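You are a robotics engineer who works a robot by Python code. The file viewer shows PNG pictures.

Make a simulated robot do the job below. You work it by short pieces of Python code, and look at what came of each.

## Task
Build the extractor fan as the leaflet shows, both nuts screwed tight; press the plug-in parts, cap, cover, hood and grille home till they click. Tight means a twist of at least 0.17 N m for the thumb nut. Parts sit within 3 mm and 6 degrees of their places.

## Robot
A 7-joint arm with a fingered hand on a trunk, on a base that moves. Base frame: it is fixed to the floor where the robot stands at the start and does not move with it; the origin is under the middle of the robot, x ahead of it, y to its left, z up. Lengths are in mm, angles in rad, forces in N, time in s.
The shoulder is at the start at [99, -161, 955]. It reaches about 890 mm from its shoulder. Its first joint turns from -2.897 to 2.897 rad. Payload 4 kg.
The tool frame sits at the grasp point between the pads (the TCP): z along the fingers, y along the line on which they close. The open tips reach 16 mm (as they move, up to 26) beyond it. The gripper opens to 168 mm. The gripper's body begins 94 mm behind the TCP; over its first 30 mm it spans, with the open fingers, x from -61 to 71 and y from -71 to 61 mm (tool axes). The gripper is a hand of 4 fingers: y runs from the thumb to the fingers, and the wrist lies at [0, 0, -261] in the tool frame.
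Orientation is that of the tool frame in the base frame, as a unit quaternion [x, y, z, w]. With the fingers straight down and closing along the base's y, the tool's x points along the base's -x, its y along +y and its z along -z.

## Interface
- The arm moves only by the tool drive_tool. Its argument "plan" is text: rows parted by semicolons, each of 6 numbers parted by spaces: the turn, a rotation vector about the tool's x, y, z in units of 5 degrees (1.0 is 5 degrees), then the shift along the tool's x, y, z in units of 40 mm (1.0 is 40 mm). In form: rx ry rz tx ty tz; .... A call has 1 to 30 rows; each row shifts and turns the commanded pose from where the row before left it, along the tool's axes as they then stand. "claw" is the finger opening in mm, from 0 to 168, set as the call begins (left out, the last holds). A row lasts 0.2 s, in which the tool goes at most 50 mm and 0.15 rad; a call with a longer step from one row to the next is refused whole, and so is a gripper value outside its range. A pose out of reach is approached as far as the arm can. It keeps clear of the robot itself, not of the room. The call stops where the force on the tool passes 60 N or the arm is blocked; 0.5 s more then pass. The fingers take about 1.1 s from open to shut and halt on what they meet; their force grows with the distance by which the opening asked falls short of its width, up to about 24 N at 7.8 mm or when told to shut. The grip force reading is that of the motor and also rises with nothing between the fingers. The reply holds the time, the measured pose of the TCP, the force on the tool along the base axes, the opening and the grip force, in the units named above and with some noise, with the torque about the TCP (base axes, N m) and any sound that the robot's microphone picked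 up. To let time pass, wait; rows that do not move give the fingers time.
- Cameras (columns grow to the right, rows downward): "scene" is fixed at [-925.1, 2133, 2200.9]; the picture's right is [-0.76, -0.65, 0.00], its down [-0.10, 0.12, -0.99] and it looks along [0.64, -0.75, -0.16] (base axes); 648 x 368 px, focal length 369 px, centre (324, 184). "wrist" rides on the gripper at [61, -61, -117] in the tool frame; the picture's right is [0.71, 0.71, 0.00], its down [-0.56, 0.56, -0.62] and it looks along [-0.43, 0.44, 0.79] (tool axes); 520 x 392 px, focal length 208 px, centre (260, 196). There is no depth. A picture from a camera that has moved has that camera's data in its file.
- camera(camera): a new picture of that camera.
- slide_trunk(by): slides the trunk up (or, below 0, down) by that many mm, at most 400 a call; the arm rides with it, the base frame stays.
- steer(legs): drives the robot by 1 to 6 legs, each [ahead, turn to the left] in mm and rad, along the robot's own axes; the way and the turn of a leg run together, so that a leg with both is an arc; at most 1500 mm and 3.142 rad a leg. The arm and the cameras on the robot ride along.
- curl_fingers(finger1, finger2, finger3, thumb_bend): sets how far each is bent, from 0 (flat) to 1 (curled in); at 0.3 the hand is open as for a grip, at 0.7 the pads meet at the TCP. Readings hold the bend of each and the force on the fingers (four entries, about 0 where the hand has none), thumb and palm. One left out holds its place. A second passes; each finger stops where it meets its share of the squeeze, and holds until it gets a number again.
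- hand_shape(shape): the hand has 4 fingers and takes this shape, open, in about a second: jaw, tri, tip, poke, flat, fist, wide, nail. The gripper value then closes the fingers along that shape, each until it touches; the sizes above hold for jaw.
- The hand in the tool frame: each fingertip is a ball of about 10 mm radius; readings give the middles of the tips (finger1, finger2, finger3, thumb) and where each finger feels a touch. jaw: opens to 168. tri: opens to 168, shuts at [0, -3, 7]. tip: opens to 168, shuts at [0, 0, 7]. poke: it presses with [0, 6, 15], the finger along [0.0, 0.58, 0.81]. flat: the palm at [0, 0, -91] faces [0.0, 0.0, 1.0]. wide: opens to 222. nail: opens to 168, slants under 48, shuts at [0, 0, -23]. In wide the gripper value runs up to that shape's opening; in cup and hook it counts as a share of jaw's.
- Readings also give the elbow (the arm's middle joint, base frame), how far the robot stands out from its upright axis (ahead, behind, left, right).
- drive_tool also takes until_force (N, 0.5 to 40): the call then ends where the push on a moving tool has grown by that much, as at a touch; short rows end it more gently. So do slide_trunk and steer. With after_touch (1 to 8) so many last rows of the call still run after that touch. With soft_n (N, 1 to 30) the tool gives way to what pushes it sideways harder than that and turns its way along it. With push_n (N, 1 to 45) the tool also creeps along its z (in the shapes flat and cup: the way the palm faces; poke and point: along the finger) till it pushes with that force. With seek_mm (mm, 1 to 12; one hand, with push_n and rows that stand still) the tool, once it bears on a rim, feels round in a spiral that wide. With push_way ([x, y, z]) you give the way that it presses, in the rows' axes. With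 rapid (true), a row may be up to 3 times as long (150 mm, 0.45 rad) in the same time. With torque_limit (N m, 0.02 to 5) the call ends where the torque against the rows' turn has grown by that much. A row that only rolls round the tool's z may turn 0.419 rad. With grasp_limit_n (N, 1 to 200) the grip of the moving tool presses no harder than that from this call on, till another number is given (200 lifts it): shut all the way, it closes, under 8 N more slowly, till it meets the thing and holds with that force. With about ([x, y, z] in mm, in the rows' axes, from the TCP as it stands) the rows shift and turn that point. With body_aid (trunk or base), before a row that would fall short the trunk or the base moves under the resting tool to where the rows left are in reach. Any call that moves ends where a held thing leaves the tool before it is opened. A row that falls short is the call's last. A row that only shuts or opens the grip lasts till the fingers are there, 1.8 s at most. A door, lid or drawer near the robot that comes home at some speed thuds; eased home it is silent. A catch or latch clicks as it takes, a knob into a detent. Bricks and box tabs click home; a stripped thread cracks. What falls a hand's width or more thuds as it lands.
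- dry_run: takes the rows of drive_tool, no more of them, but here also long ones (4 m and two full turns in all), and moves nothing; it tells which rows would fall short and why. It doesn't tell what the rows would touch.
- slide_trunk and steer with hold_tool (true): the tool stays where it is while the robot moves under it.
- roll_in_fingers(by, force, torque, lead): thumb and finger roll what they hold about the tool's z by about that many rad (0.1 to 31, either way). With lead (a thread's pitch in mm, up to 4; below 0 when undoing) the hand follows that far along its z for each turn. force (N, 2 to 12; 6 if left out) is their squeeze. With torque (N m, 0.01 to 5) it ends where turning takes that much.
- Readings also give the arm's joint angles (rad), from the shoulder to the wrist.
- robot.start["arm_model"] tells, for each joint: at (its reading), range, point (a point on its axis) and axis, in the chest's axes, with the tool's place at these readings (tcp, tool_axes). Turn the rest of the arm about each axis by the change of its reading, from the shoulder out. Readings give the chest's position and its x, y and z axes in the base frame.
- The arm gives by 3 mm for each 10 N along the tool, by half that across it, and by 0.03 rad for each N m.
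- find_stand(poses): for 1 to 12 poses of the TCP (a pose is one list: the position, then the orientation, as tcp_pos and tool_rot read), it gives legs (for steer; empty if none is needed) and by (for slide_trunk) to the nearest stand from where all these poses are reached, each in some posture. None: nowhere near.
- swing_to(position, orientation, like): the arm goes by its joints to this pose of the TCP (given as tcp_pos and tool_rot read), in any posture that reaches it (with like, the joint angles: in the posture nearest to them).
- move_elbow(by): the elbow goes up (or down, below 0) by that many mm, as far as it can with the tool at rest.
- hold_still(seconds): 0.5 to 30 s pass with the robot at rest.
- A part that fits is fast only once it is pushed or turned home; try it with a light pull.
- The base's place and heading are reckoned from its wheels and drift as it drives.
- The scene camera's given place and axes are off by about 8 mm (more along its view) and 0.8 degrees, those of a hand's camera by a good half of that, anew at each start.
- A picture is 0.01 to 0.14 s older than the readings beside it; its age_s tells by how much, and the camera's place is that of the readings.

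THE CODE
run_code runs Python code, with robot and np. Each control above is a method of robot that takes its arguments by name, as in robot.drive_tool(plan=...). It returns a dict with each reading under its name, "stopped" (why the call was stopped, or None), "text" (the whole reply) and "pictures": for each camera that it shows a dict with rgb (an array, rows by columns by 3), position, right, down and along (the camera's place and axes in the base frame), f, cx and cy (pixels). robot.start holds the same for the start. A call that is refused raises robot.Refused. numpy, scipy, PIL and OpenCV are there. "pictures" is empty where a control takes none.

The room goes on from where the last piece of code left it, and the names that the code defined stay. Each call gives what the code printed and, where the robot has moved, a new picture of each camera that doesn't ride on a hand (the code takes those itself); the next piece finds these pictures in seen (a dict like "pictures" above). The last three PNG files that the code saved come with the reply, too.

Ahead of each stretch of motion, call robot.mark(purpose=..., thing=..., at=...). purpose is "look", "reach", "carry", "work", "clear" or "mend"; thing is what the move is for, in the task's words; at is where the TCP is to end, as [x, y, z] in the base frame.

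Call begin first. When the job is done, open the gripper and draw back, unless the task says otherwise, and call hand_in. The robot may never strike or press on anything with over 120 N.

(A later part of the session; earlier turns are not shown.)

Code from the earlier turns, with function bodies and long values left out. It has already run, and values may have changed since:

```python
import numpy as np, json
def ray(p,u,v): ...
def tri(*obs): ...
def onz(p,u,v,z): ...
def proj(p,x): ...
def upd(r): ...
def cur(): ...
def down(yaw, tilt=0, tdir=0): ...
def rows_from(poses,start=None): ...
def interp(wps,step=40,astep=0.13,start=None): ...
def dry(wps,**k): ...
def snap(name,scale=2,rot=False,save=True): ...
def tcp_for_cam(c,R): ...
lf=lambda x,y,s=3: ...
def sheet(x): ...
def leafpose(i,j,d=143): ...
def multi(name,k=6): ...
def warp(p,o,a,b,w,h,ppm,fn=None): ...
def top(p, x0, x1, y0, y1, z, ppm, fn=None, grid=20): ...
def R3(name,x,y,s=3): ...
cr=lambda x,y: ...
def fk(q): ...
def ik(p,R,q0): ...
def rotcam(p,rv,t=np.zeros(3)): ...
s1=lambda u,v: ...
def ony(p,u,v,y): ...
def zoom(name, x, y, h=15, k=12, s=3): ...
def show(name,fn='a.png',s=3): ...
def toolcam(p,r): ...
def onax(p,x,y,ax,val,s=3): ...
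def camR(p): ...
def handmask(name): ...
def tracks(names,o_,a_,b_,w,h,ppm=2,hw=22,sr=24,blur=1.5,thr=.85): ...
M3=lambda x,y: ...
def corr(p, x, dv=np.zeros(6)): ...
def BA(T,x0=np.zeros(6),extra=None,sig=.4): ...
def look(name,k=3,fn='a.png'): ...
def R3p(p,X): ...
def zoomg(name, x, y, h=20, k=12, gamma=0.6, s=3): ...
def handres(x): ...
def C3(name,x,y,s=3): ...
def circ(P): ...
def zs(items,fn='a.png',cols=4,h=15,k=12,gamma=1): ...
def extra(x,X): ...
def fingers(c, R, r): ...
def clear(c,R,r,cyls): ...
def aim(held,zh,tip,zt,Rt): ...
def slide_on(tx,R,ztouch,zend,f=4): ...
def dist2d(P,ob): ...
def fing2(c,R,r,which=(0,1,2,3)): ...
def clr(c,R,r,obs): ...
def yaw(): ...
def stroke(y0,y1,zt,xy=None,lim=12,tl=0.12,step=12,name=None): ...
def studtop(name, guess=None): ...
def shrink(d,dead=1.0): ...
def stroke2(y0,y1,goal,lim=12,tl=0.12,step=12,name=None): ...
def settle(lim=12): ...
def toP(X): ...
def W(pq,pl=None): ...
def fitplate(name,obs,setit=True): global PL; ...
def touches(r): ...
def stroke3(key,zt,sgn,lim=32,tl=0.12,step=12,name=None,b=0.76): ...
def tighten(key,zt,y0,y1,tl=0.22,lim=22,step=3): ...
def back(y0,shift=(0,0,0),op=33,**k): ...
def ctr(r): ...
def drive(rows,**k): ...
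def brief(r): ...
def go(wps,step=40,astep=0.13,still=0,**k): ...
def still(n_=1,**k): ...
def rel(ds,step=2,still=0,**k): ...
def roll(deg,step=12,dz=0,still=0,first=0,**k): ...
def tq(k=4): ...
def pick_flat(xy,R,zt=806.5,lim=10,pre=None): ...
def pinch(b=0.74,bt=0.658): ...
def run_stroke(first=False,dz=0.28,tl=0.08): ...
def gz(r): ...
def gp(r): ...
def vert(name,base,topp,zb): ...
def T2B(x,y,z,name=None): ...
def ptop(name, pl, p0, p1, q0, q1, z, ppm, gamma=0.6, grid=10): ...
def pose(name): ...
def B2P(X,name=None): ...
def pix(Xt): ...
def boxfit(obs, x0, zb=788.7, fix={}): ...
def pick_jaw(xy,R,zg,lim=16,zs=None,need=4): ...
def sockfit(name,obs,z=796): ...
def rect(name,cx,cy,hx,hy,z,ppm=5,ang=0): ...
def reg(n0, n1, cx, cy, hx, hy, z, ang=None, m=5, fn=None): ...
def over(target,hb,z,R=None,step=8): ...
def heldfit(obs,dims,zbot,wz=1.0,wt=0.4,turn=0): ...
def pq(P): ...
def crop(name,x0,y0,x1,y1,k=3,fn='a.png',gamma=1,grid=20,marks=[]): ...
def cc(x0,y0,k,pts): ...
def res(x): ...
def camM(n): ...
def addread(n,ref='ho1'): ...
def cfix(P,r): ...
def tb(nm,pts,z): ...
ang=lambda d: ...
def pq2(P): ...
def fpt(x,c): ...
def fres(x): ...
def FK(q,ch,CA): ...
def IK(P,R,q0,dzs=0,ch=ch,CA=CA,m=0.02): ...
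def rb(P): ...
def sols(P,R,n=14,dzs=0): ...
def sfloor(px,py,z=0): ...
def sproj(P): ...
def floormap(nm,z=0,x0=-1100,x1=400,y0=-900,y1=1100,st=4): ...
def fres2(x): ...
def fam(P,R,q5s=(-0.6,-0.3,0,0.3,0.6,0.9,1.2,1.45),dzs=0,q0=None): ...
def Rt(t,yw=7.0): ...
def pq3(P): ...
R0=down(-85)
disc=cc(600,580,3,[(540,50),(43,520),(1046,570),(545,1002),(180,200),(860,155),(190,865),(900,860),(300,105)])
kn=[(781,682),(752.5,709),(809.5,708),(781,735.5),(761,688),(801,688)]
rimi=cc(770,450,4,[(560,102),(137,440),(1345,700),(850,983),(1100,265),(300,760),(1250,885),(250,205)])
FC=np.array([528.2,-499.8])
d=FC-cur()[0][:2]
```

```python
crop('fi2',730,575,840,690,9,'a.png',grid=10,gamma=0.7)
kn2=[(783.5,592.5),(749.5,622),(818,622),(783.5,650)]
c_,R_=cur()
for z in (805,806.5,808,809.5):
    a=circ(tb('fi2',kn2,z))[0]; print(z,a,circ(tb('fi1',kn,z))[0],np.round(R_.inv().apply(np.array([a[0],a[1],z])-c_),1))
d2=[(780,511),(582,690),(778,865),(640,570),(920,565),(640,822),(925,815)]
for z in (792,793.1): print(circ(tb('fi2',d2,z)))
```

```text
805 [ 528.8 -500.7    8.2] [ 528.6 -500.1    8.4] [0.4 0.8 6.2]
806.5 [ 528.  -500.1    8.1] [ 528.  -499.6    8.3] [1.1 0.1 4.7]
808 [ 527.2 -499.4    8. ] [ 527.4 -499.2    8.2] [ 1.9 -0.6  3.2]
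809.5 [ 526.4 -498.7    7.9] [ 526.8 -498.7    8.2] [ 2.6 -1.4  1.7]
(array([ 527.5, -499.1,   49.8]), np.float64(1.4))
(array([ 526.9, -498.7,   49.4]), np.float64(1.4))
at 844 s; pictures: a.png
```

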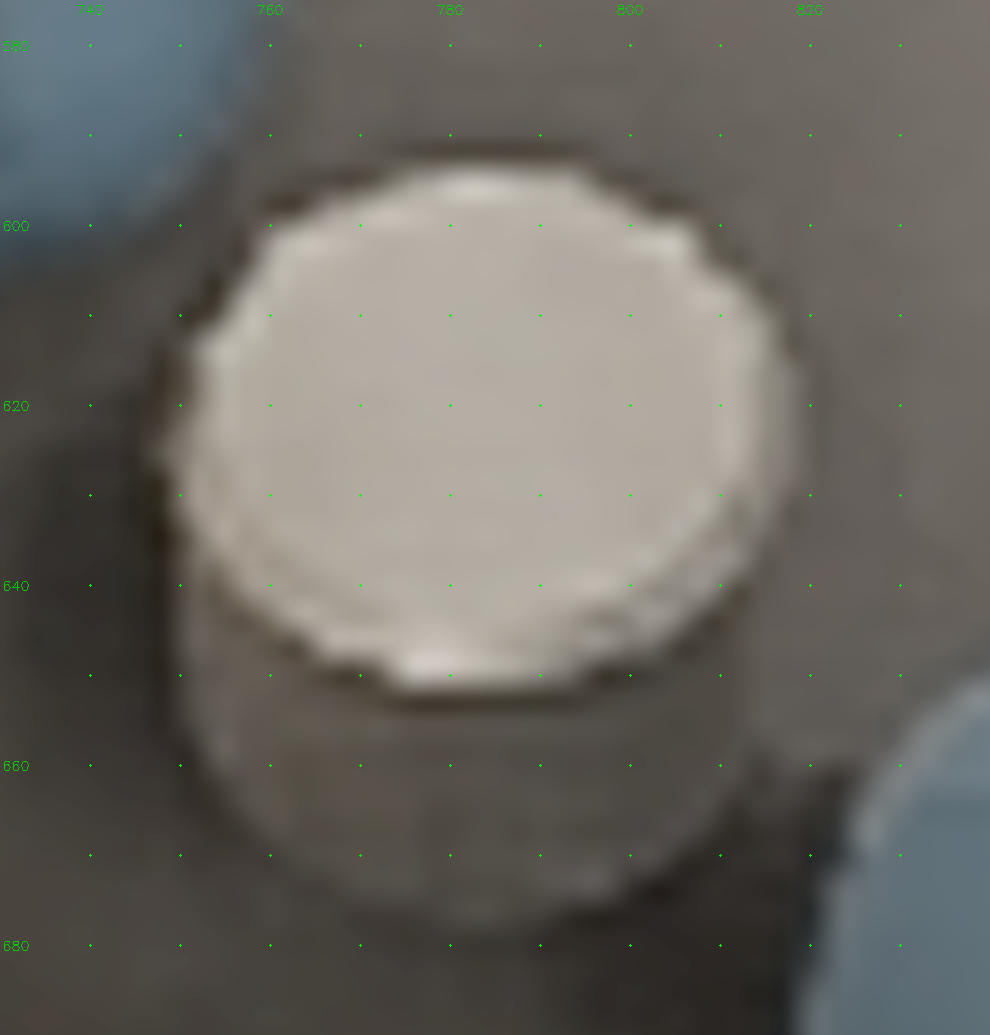

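```python
r=rel([(-0.1,0.5,1.2,2),(-0.2,1.1,0,2),(0,0,-1.8,1)])
r=still(5,claw=0,grasp_limit_n=7)
print(r['fingertips'])
if r['opening']>9:
    robot.mark(purpose='carry',thing='filter',at=[422,186.5,918])
    r=rel([(0,0,8,4),(0,0,16,8)],still=2)
look('fi3')
```

```text
ok | 844.9 [528.7, -499.7, 811.0] [-0.2, 1.0, 0.7] [-0.05, 0.06, 0.01] 26.9 0.1 | yaw -84.7 tilt -0.1 -0.2 | off [ 2.1 -0.7  0.4] | ff [0.0, 0.0, 0.0, 0.5, 0.0]
     touch: [-, -, -, [1.0, -24.2, 17.8]]
ok | 846.8 [528.6, -499.8, 810.6] [1.1, -0.3, 0.3] [-0.01, 0.01, -0.02] 11.9 7.1 | yaw -84.7 tilt -0.1 -0.2 | off [ 2.  -0.8  0. ] | ff [0.1, 6.6, 0.0, 6.8, 0.0]
     mean force: [-0.01, 0.11, 0.85] | touch: [-, [0.0, 9.2, 7.2], -, [0.0, -7.8, 8.2]]
[[104.9, -0.4, 2.1], [-0.3, 15.6, 5.9], [-105.7, -0.1, 1.3], [-0.3, -13.1, 6.3]]
ok | 848.2 [528.6, -499.2, 835.2] [-0.5, 0.5, 0.5] [0.0, 0.03, -0.01] 11.9 7.2 | yaw -84.7 tilt 0.0 -0.3 | off [ 2.  -0.2  0.6] | ff [0.1, 6.6, 0.1, 6.6, 0.0]
     mean force: [-0.65, -0.13, 0.0] | touch: [-, [0.6, 9.2, 6.9], -, [-0.4, -8.0, 7.1]]
at 848 s; pictures: scene, a.png
```

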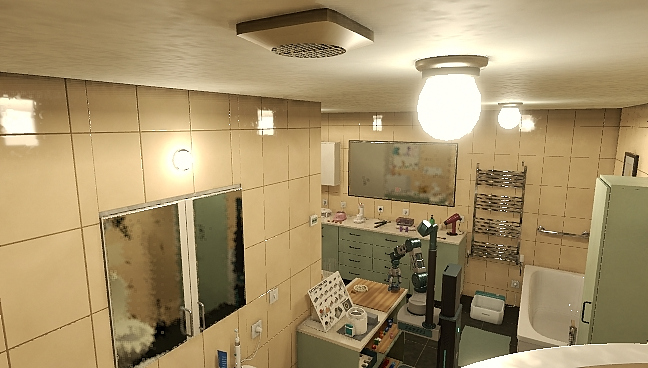

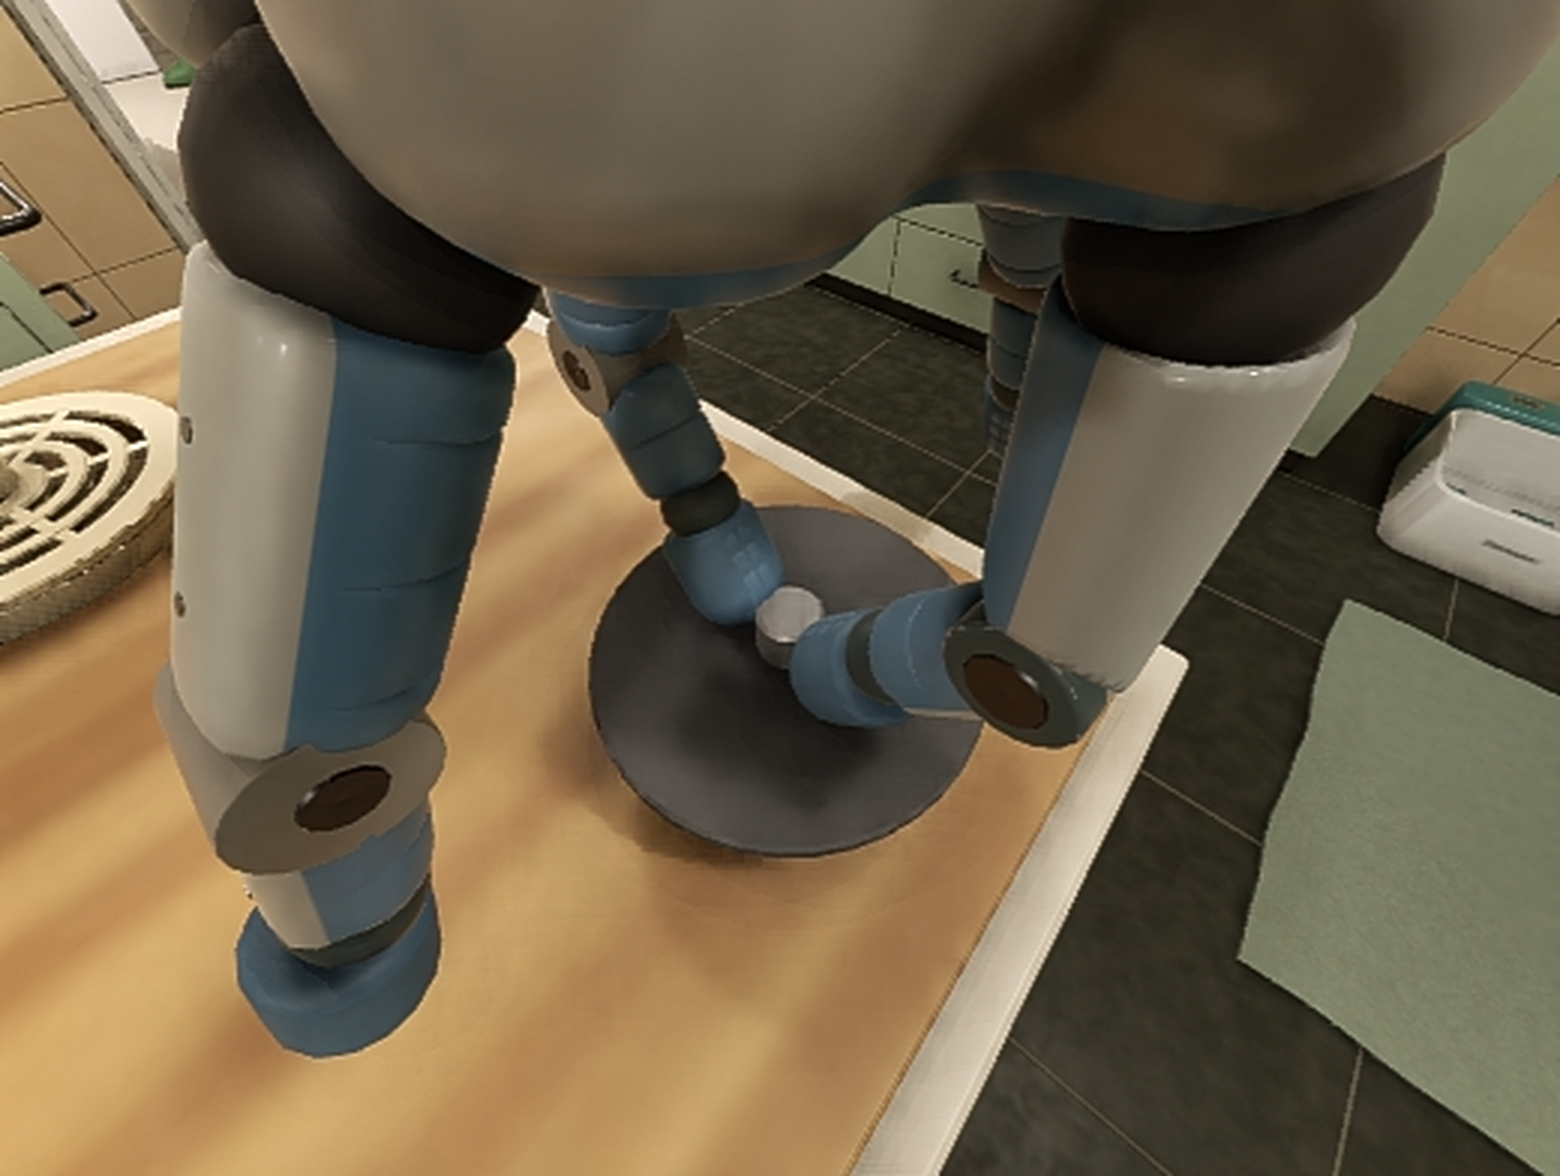

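```python
HC2=np.array([422.3,186.6])
wp=[((520,-420,890),R0),((455,20,968),R0),((HC2[0],HC2[1]-25,966),R0),((HC2[0],HC2[1],954),R0,15)]
t=dry(wp)['text']
if 'every row' in t:
    r=go(wp,still=1); look('fi4')
```

```text
21 every row is in reach
fingertips at the last pose, as now bent (base frame): [[416.0, 285.0, 948.0], [441.0, 189.0, 947.0], [433.0, 91.0, 948.0], [411.0, 186.0, 947.0]]
ok | 853.0 [424.0, 185.7, 952.7] [0.7, -0.2, 0.2] [-0.02, -0.02, 0.01] 12.0 6.7 | yaw -84.9 tilt -0.3 0.1 | off [ 1.2 -0.6 -0.9] | ff [0.1, 6.2, 0.0, 6.0, 0.0]
     touch: [-, [-0.2, 9.6, 6.4], -, [-0.2, -6.9, 6.9]]
at 853 s; pictures: scene, a.png
```

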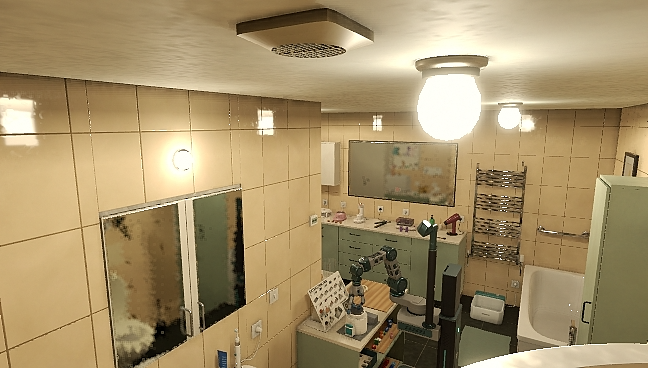

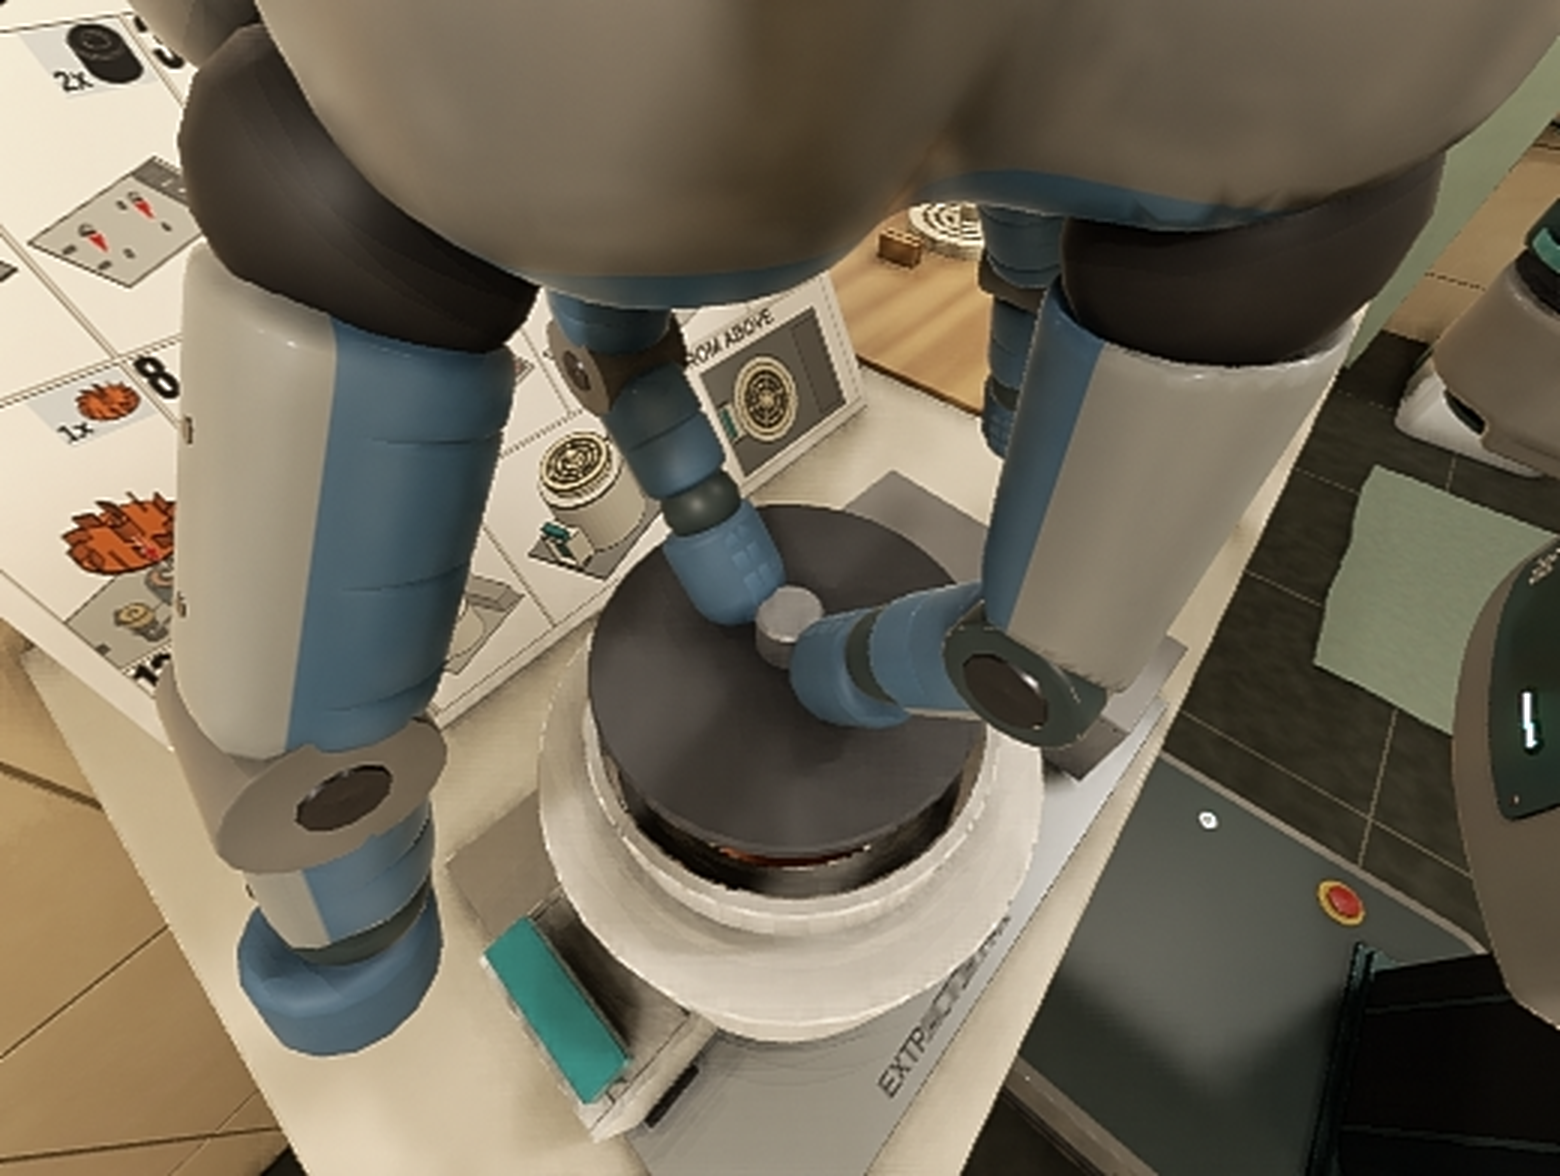

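```python
crop('fi4',520,490,1060,1050,3,'a.png',grid=20,gamma=0.9)
```

```text
at 853 s; pictures: a.png
```

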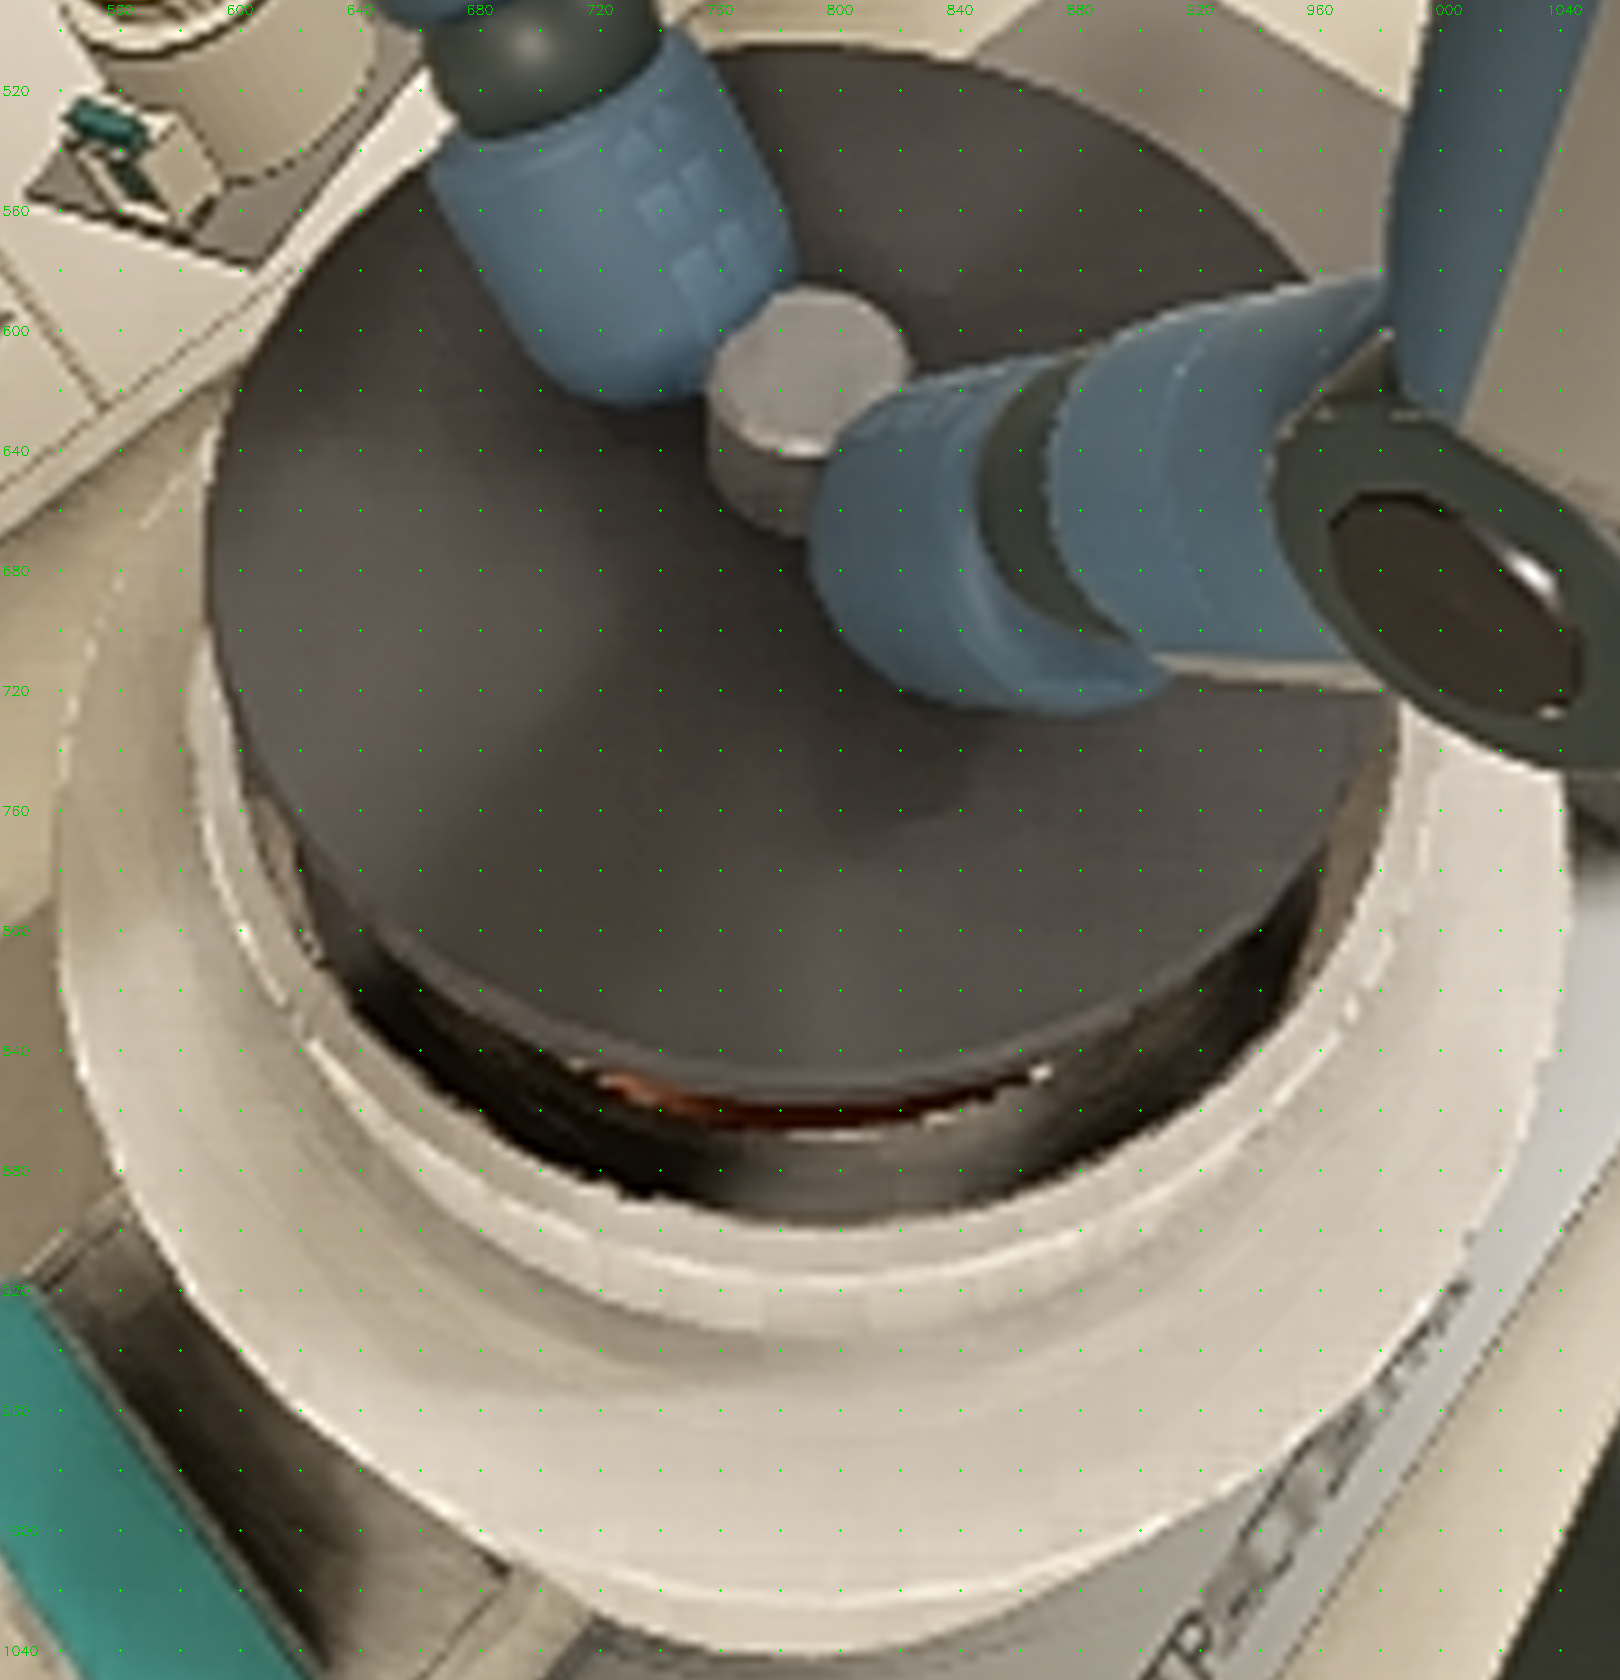

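```python
dsc=cc(520,490,3,[(810,44),(1060,92),(1300,268),(420,160),(260,340),(206,560),(240,760),(500,990),(820,1075),(1150,970),(1320,830)])
rin=cc(520,490,3,[(250,830),(330,975),(450,1100),(640,1198),(820,1227),(1000,1198),(1200,1085),(1330,950),(1395,760)])
rout=cc(520,490,3,[(192,740),(245,950),(400,1140),(620,1255),(820,1285),(1050,1248),(1290,1095),(1400,940)])
c_,R_=cur()
zd=792.6+c_[2]-810.6
for z in (zd-1,zd,zd+1): a=circ(tb('fi4',dsc,z)); print('disc',round(z,1),a,a[0][:2]-c_[:2])
for z in (913,914.3,916): print('rim',z,circ(tb('fi4',rin,z)),circ(tb('fi4',rout,z)))
print('shoulder',circ(tb('fi4',cc(520,490,3,[(55,880),(130,1200),(400,1490),(820,1608),(1200,1500),(1470,1245),(1573,900)]),891)))
print('plate corner',tb('fi4',[(447,861)],785.5), tb('fl12',[(583,756),(890,1128)],785.5))
```

```text
disc 933.7 (array([425.4, 184. ,  50.1]), np.float64(1.1)) [ 1.4 -1.7]
disc 934.7 (array([424.9, 184.5,  49.7]), np.float64(1.1)) [ 0.9 -1.2]
disc 935.7 (array([424.5, 184.9,  49.3]), np.float64(1.0)) [ 0.5 -0.8]
rim 913 (array([423.3, 184.2,  53.5]), np.float64(0.5)) (array([422.7, 184.4,  57.4]), np.float64(0.2))
rim 914.3 (array([422.7, 184.7,  53.1]), np.float64(0.5)) (array([422.2, 184.9,  56.9]), np.float64(0.2))
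rim 916 (array([422.1, 185.3,  52.5]), np.float64(0.5)) (array([421.5, 185.5,  56.2]), np.float64(0.2))
shoulder (array([422.5, 184.8,  75.5]), np.float64(0.4))
plate corner [[504.22655141 304.92370588]] [[502.05704921 307.95545295]
 [315.1411364  285.72644438]]
at 853 s; pictures: none, as the robot has not moved
```

```python
tg=cur()[0][:2]+np.array([-2.5,0.5])
r=rel([(-2.5,0.5,-10,4)],still=1)
d=tg-cur()[0][:2]; print(d)
r=rel([(d[0]*0.7,d[1]*0.7,-2,2),(0,0,-28,1.6)],until_force=2)
print(tg-cur()[0][:2])
look('fi5')
```

```text
ok | 854.1 [422.9, 187.1, 942.7] [-0.2, 0.0, -0.2] [-0.01, 0.0, -0.01] 12.0 7.4 | yaw -84.7 tilt -0.2 -0.0 | off [ 2.6  0.3 -0.9] | ff [0.0, 6.1, 0.1, 6.0, 0.0]
     touch: [-, [-0.1, 9.2, 6.7], -, [-0.1, -6.3, 7.2]]
[-1.4 -0.9]
stopped in row 19: the force on the tool changed by as much as was asked | 858.4 [421.7, 186.2, 917.7] [0.3, -0.5, 1.1] [0.0, -0.03, 0.0] 13.4 7.0 | yaw -84.7 tilt -0.2 -0.0 | off [ 2.4 -0.  -0. ] | ff [0.0, 8.9, 0.1, 7.2, 0.0]
     touch: [-, [1.1, 10.5, 8.3], -, [0.0, -7.0, 5.8]]
[-0.2  0. ]
at 858 s; pictures: scene, a.png
```

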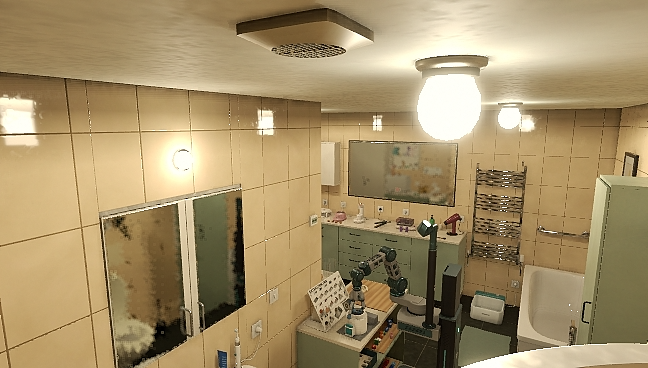

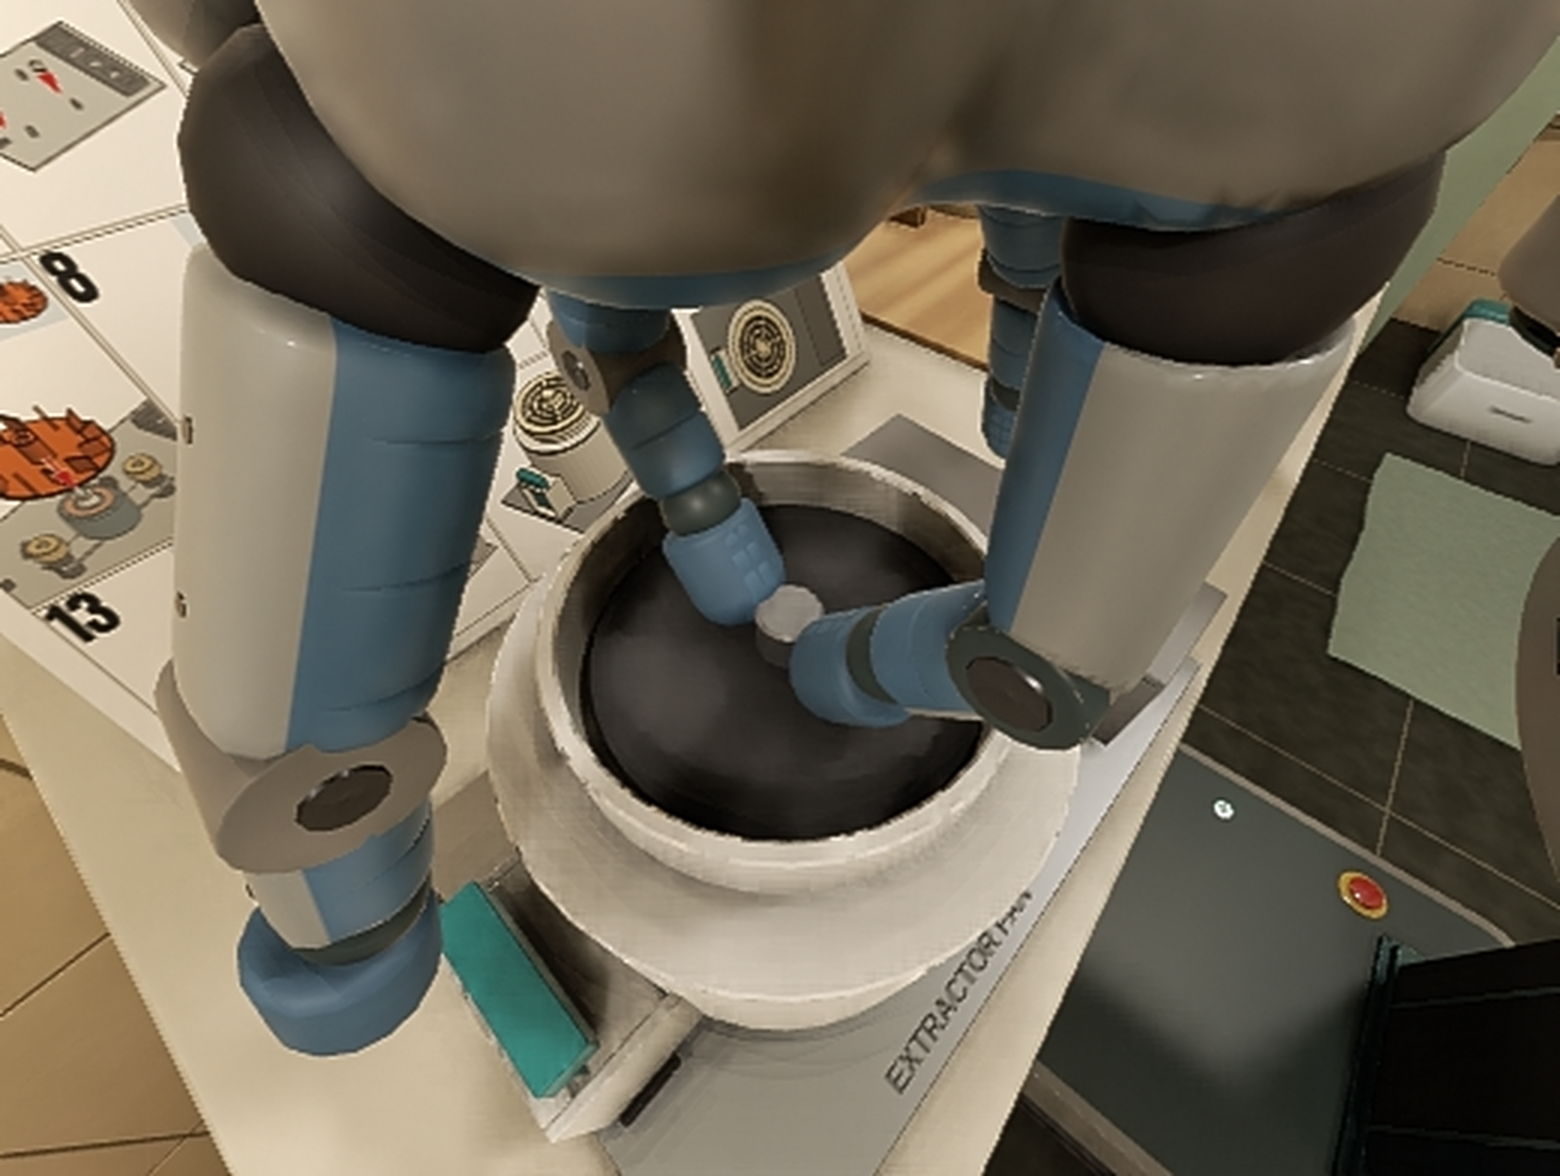

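```python
crop('ho2',1070,860,1560,1176,3,'a.png',grid=20,gamma=1.3)
crop('fl1',770,590,1090,890,4,'b.png',grid=20,gamma=1.3)
crop('fl2',810,520,1110,790,4,'c.png',grid=20,gamma=1.3)
```

```text
at 858 s; pictures: a.png, b.png, c.png
```

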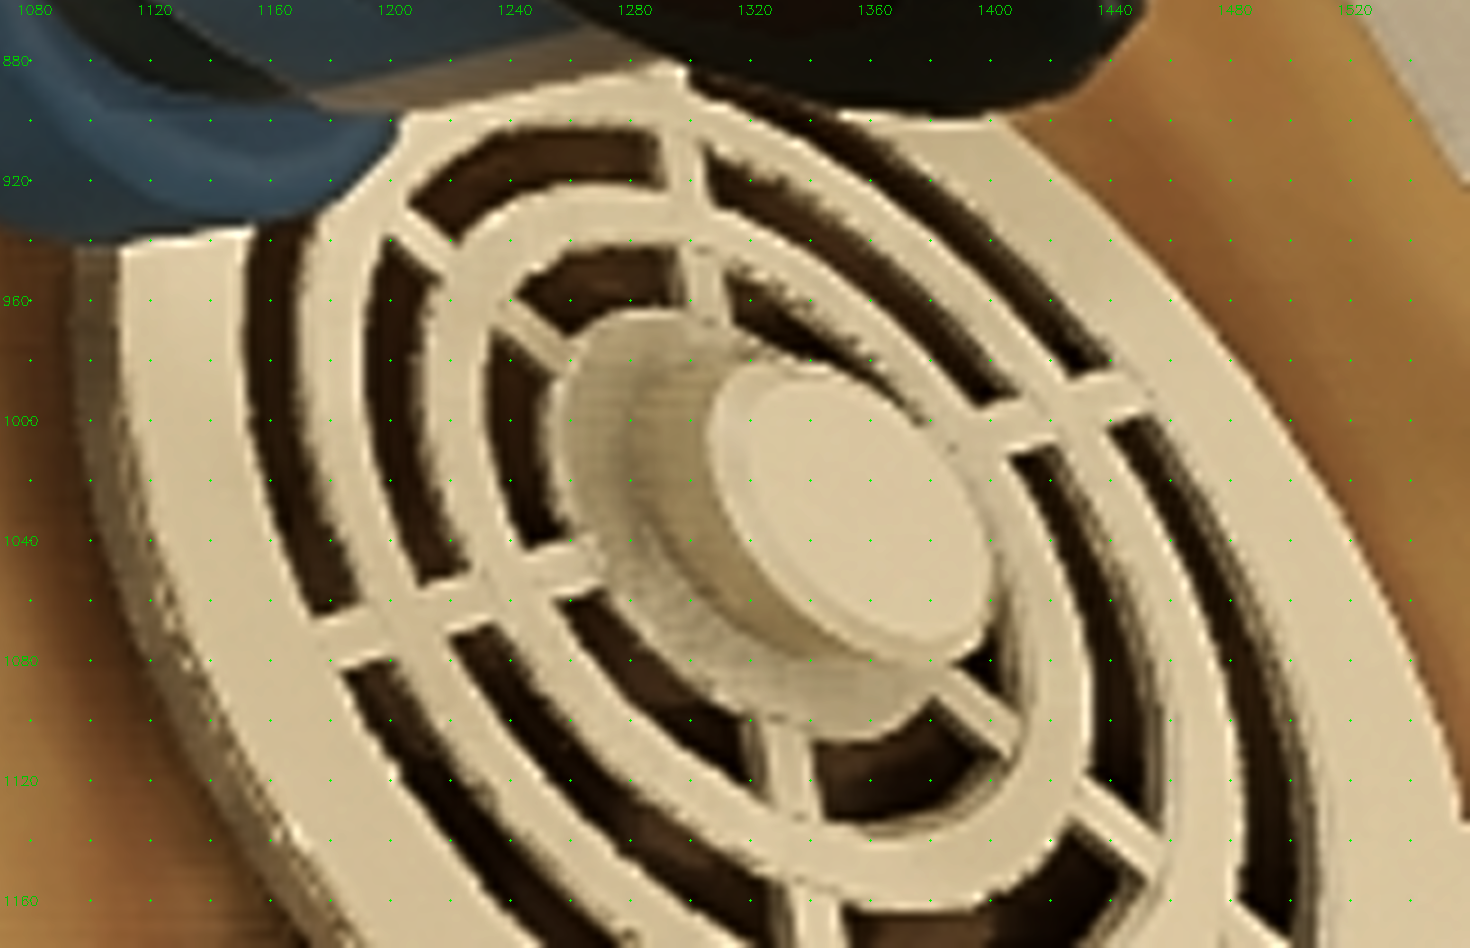

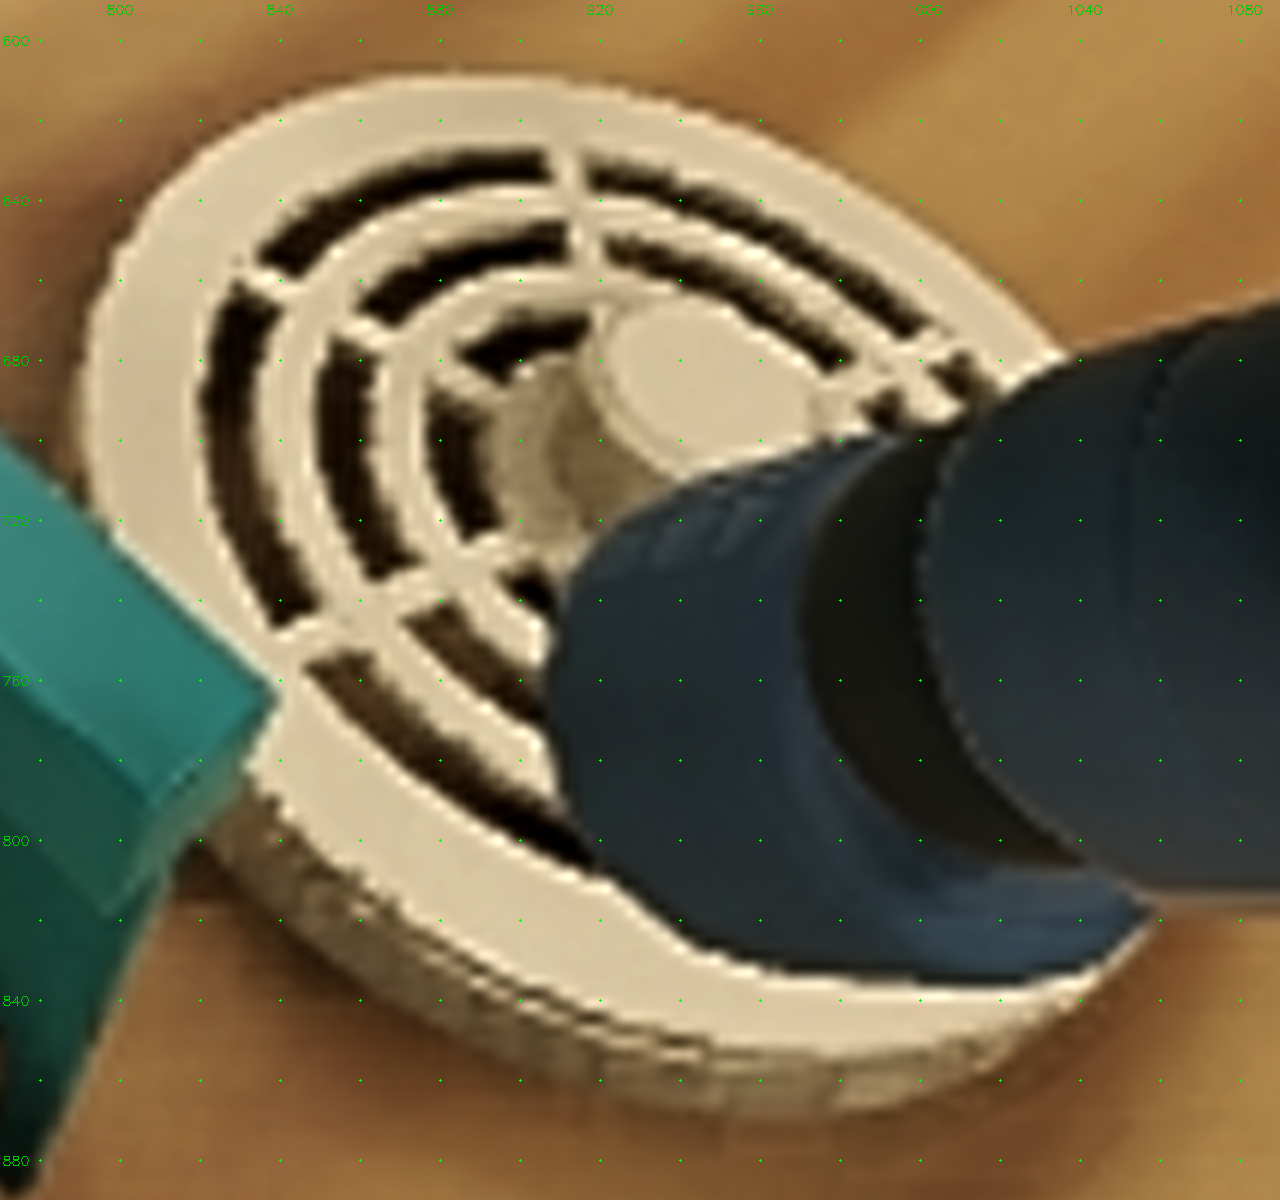

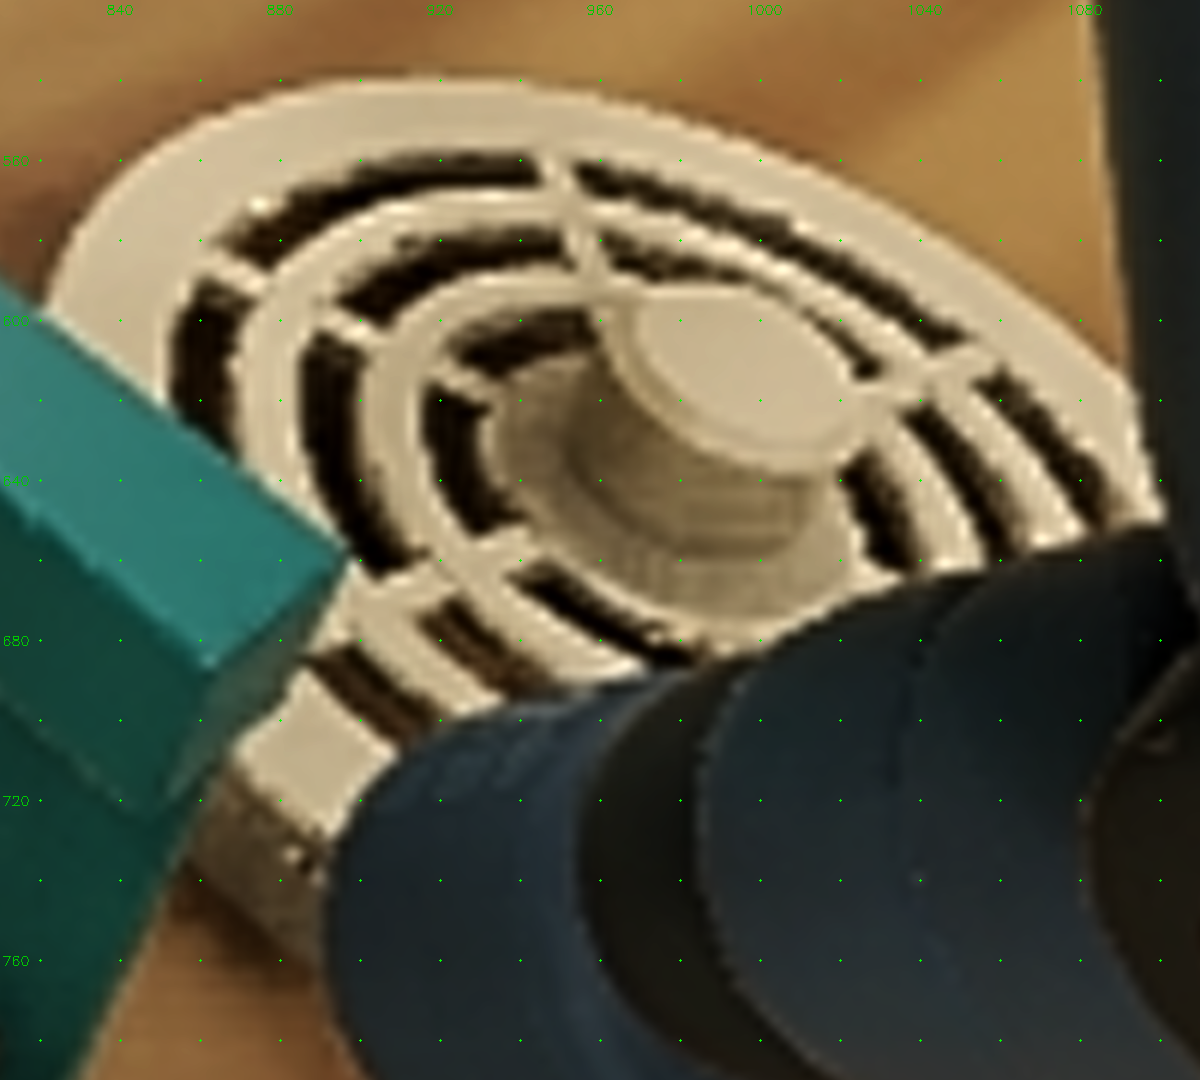

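```python
print('knob',tri(C3('ho2',1356,1030),C3('fl1',946,686),C3('fl2',997.5,612.5)))
o1=cc(770,590,4,[(450,73),(82,400),(200,150),(800,170),(1050,345),(400,900),(800,1052),(1080,990)])
o2=cc(1070,860,3,[(120,270),(170,610),(350,930),(1020,130),(1300,470),(1460,800)])
o3=cc(810,520,4,[(440,75),(150,150),(55,290),(800,160),(1120,380),(240,765)])
for z in (800,803,806,809): print(z,circ(tb('fl1',o1,z)),circ(tb('ho2',o2,z)),circ(tb('fl2',o3,z)))
print('bottom',circ(tb('fl1',cc(770,590,4,[(200,850),(400,1000),(600,1085),(780,1113),(950,1085)]),788.7)))
for z in (818,821,824): print('knob top',z,circ(tb('ho2',cc(1070,860,3,[(800,362),(708,440),(800,625),(920,665),(1000,570),(900,405)]),z)))
print('knob base',circ(tb('fl2',cc(810,520,4,[(570,420),(620,515),(740,555),(800,535)]),804)))
sp=cc(770,590,4,[(240,275),(565,150),(290,650),(940,340)]); P=tb('fl1',sp,804); c0=circ(tb('fl1',o1,804))[0][:2]; print(c0,[round(float(np.degrees(np.arctan2(*(p-c0)[::-1]))),1) for p in P])
crop('plate1',910,340,1160,540,5,'a.png',grid=50)
crop('cv5',770,280,980,450,6,'b.png',grid=50)
crop('cv4',790,190,980,380,6,'c.png',grid=50)
```

```text
knob (array([ 759.2, -341.5,  817.4]), [0.6, 2.0, 2.2])
800 (array([ 760.8, -339.8,   60.6]), np.float64(1.6)) (array([ 760.5, -339.3,   61. ]), np.float64(0.9)) (array([ 760.3, -341. ,   60.5]), np.float64(0.5))
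803 (array([ 759.7, -337.1,   59.7]), np.float64(1.5)) (array([ 758.4, -339.9,   60.2]), np.float64(0.9)) (array([ 758.9, -337.5,   59.3]), np.float64(0.5))
806 (array([ 758.5, -334.4,   58.8]), np.float64(1.5)) (array([ 756.4, -340.5,   59.4]), np.float64(0.9)) (array([ 757.4, -334. ,   58.1]), np.float64(0.5))
809 (array([ 757.4, -331.7,   57.9]), np.float64(1.5)) (array([ 754.4, -341.1,   58.7]), np.float64(0.8)) (array([ 756. , -330.5,   56.9]), np.float64(0.4))
bottom (array([ 765.1, -343.4,   66.5]), np.float64(0.2))
knob top 818 (array([ 758.6, -340.3,   12.2]), np.float64(0.7))
knob top 821 (array([ 756.5, -340.9,   12. ]), np.float64(0.7))
knob top 824 (array([ 754.3, -341.6,   11.8]), np.float64(0.6))
knob base (array([ 758.8, -339.5,   11.3]), np.float64(0.2))
[ 759.3 -336.2] [27.2, -34.4, 87.0, -92.8]
at 858 s; pictures: a.png, b.png, c.png
```

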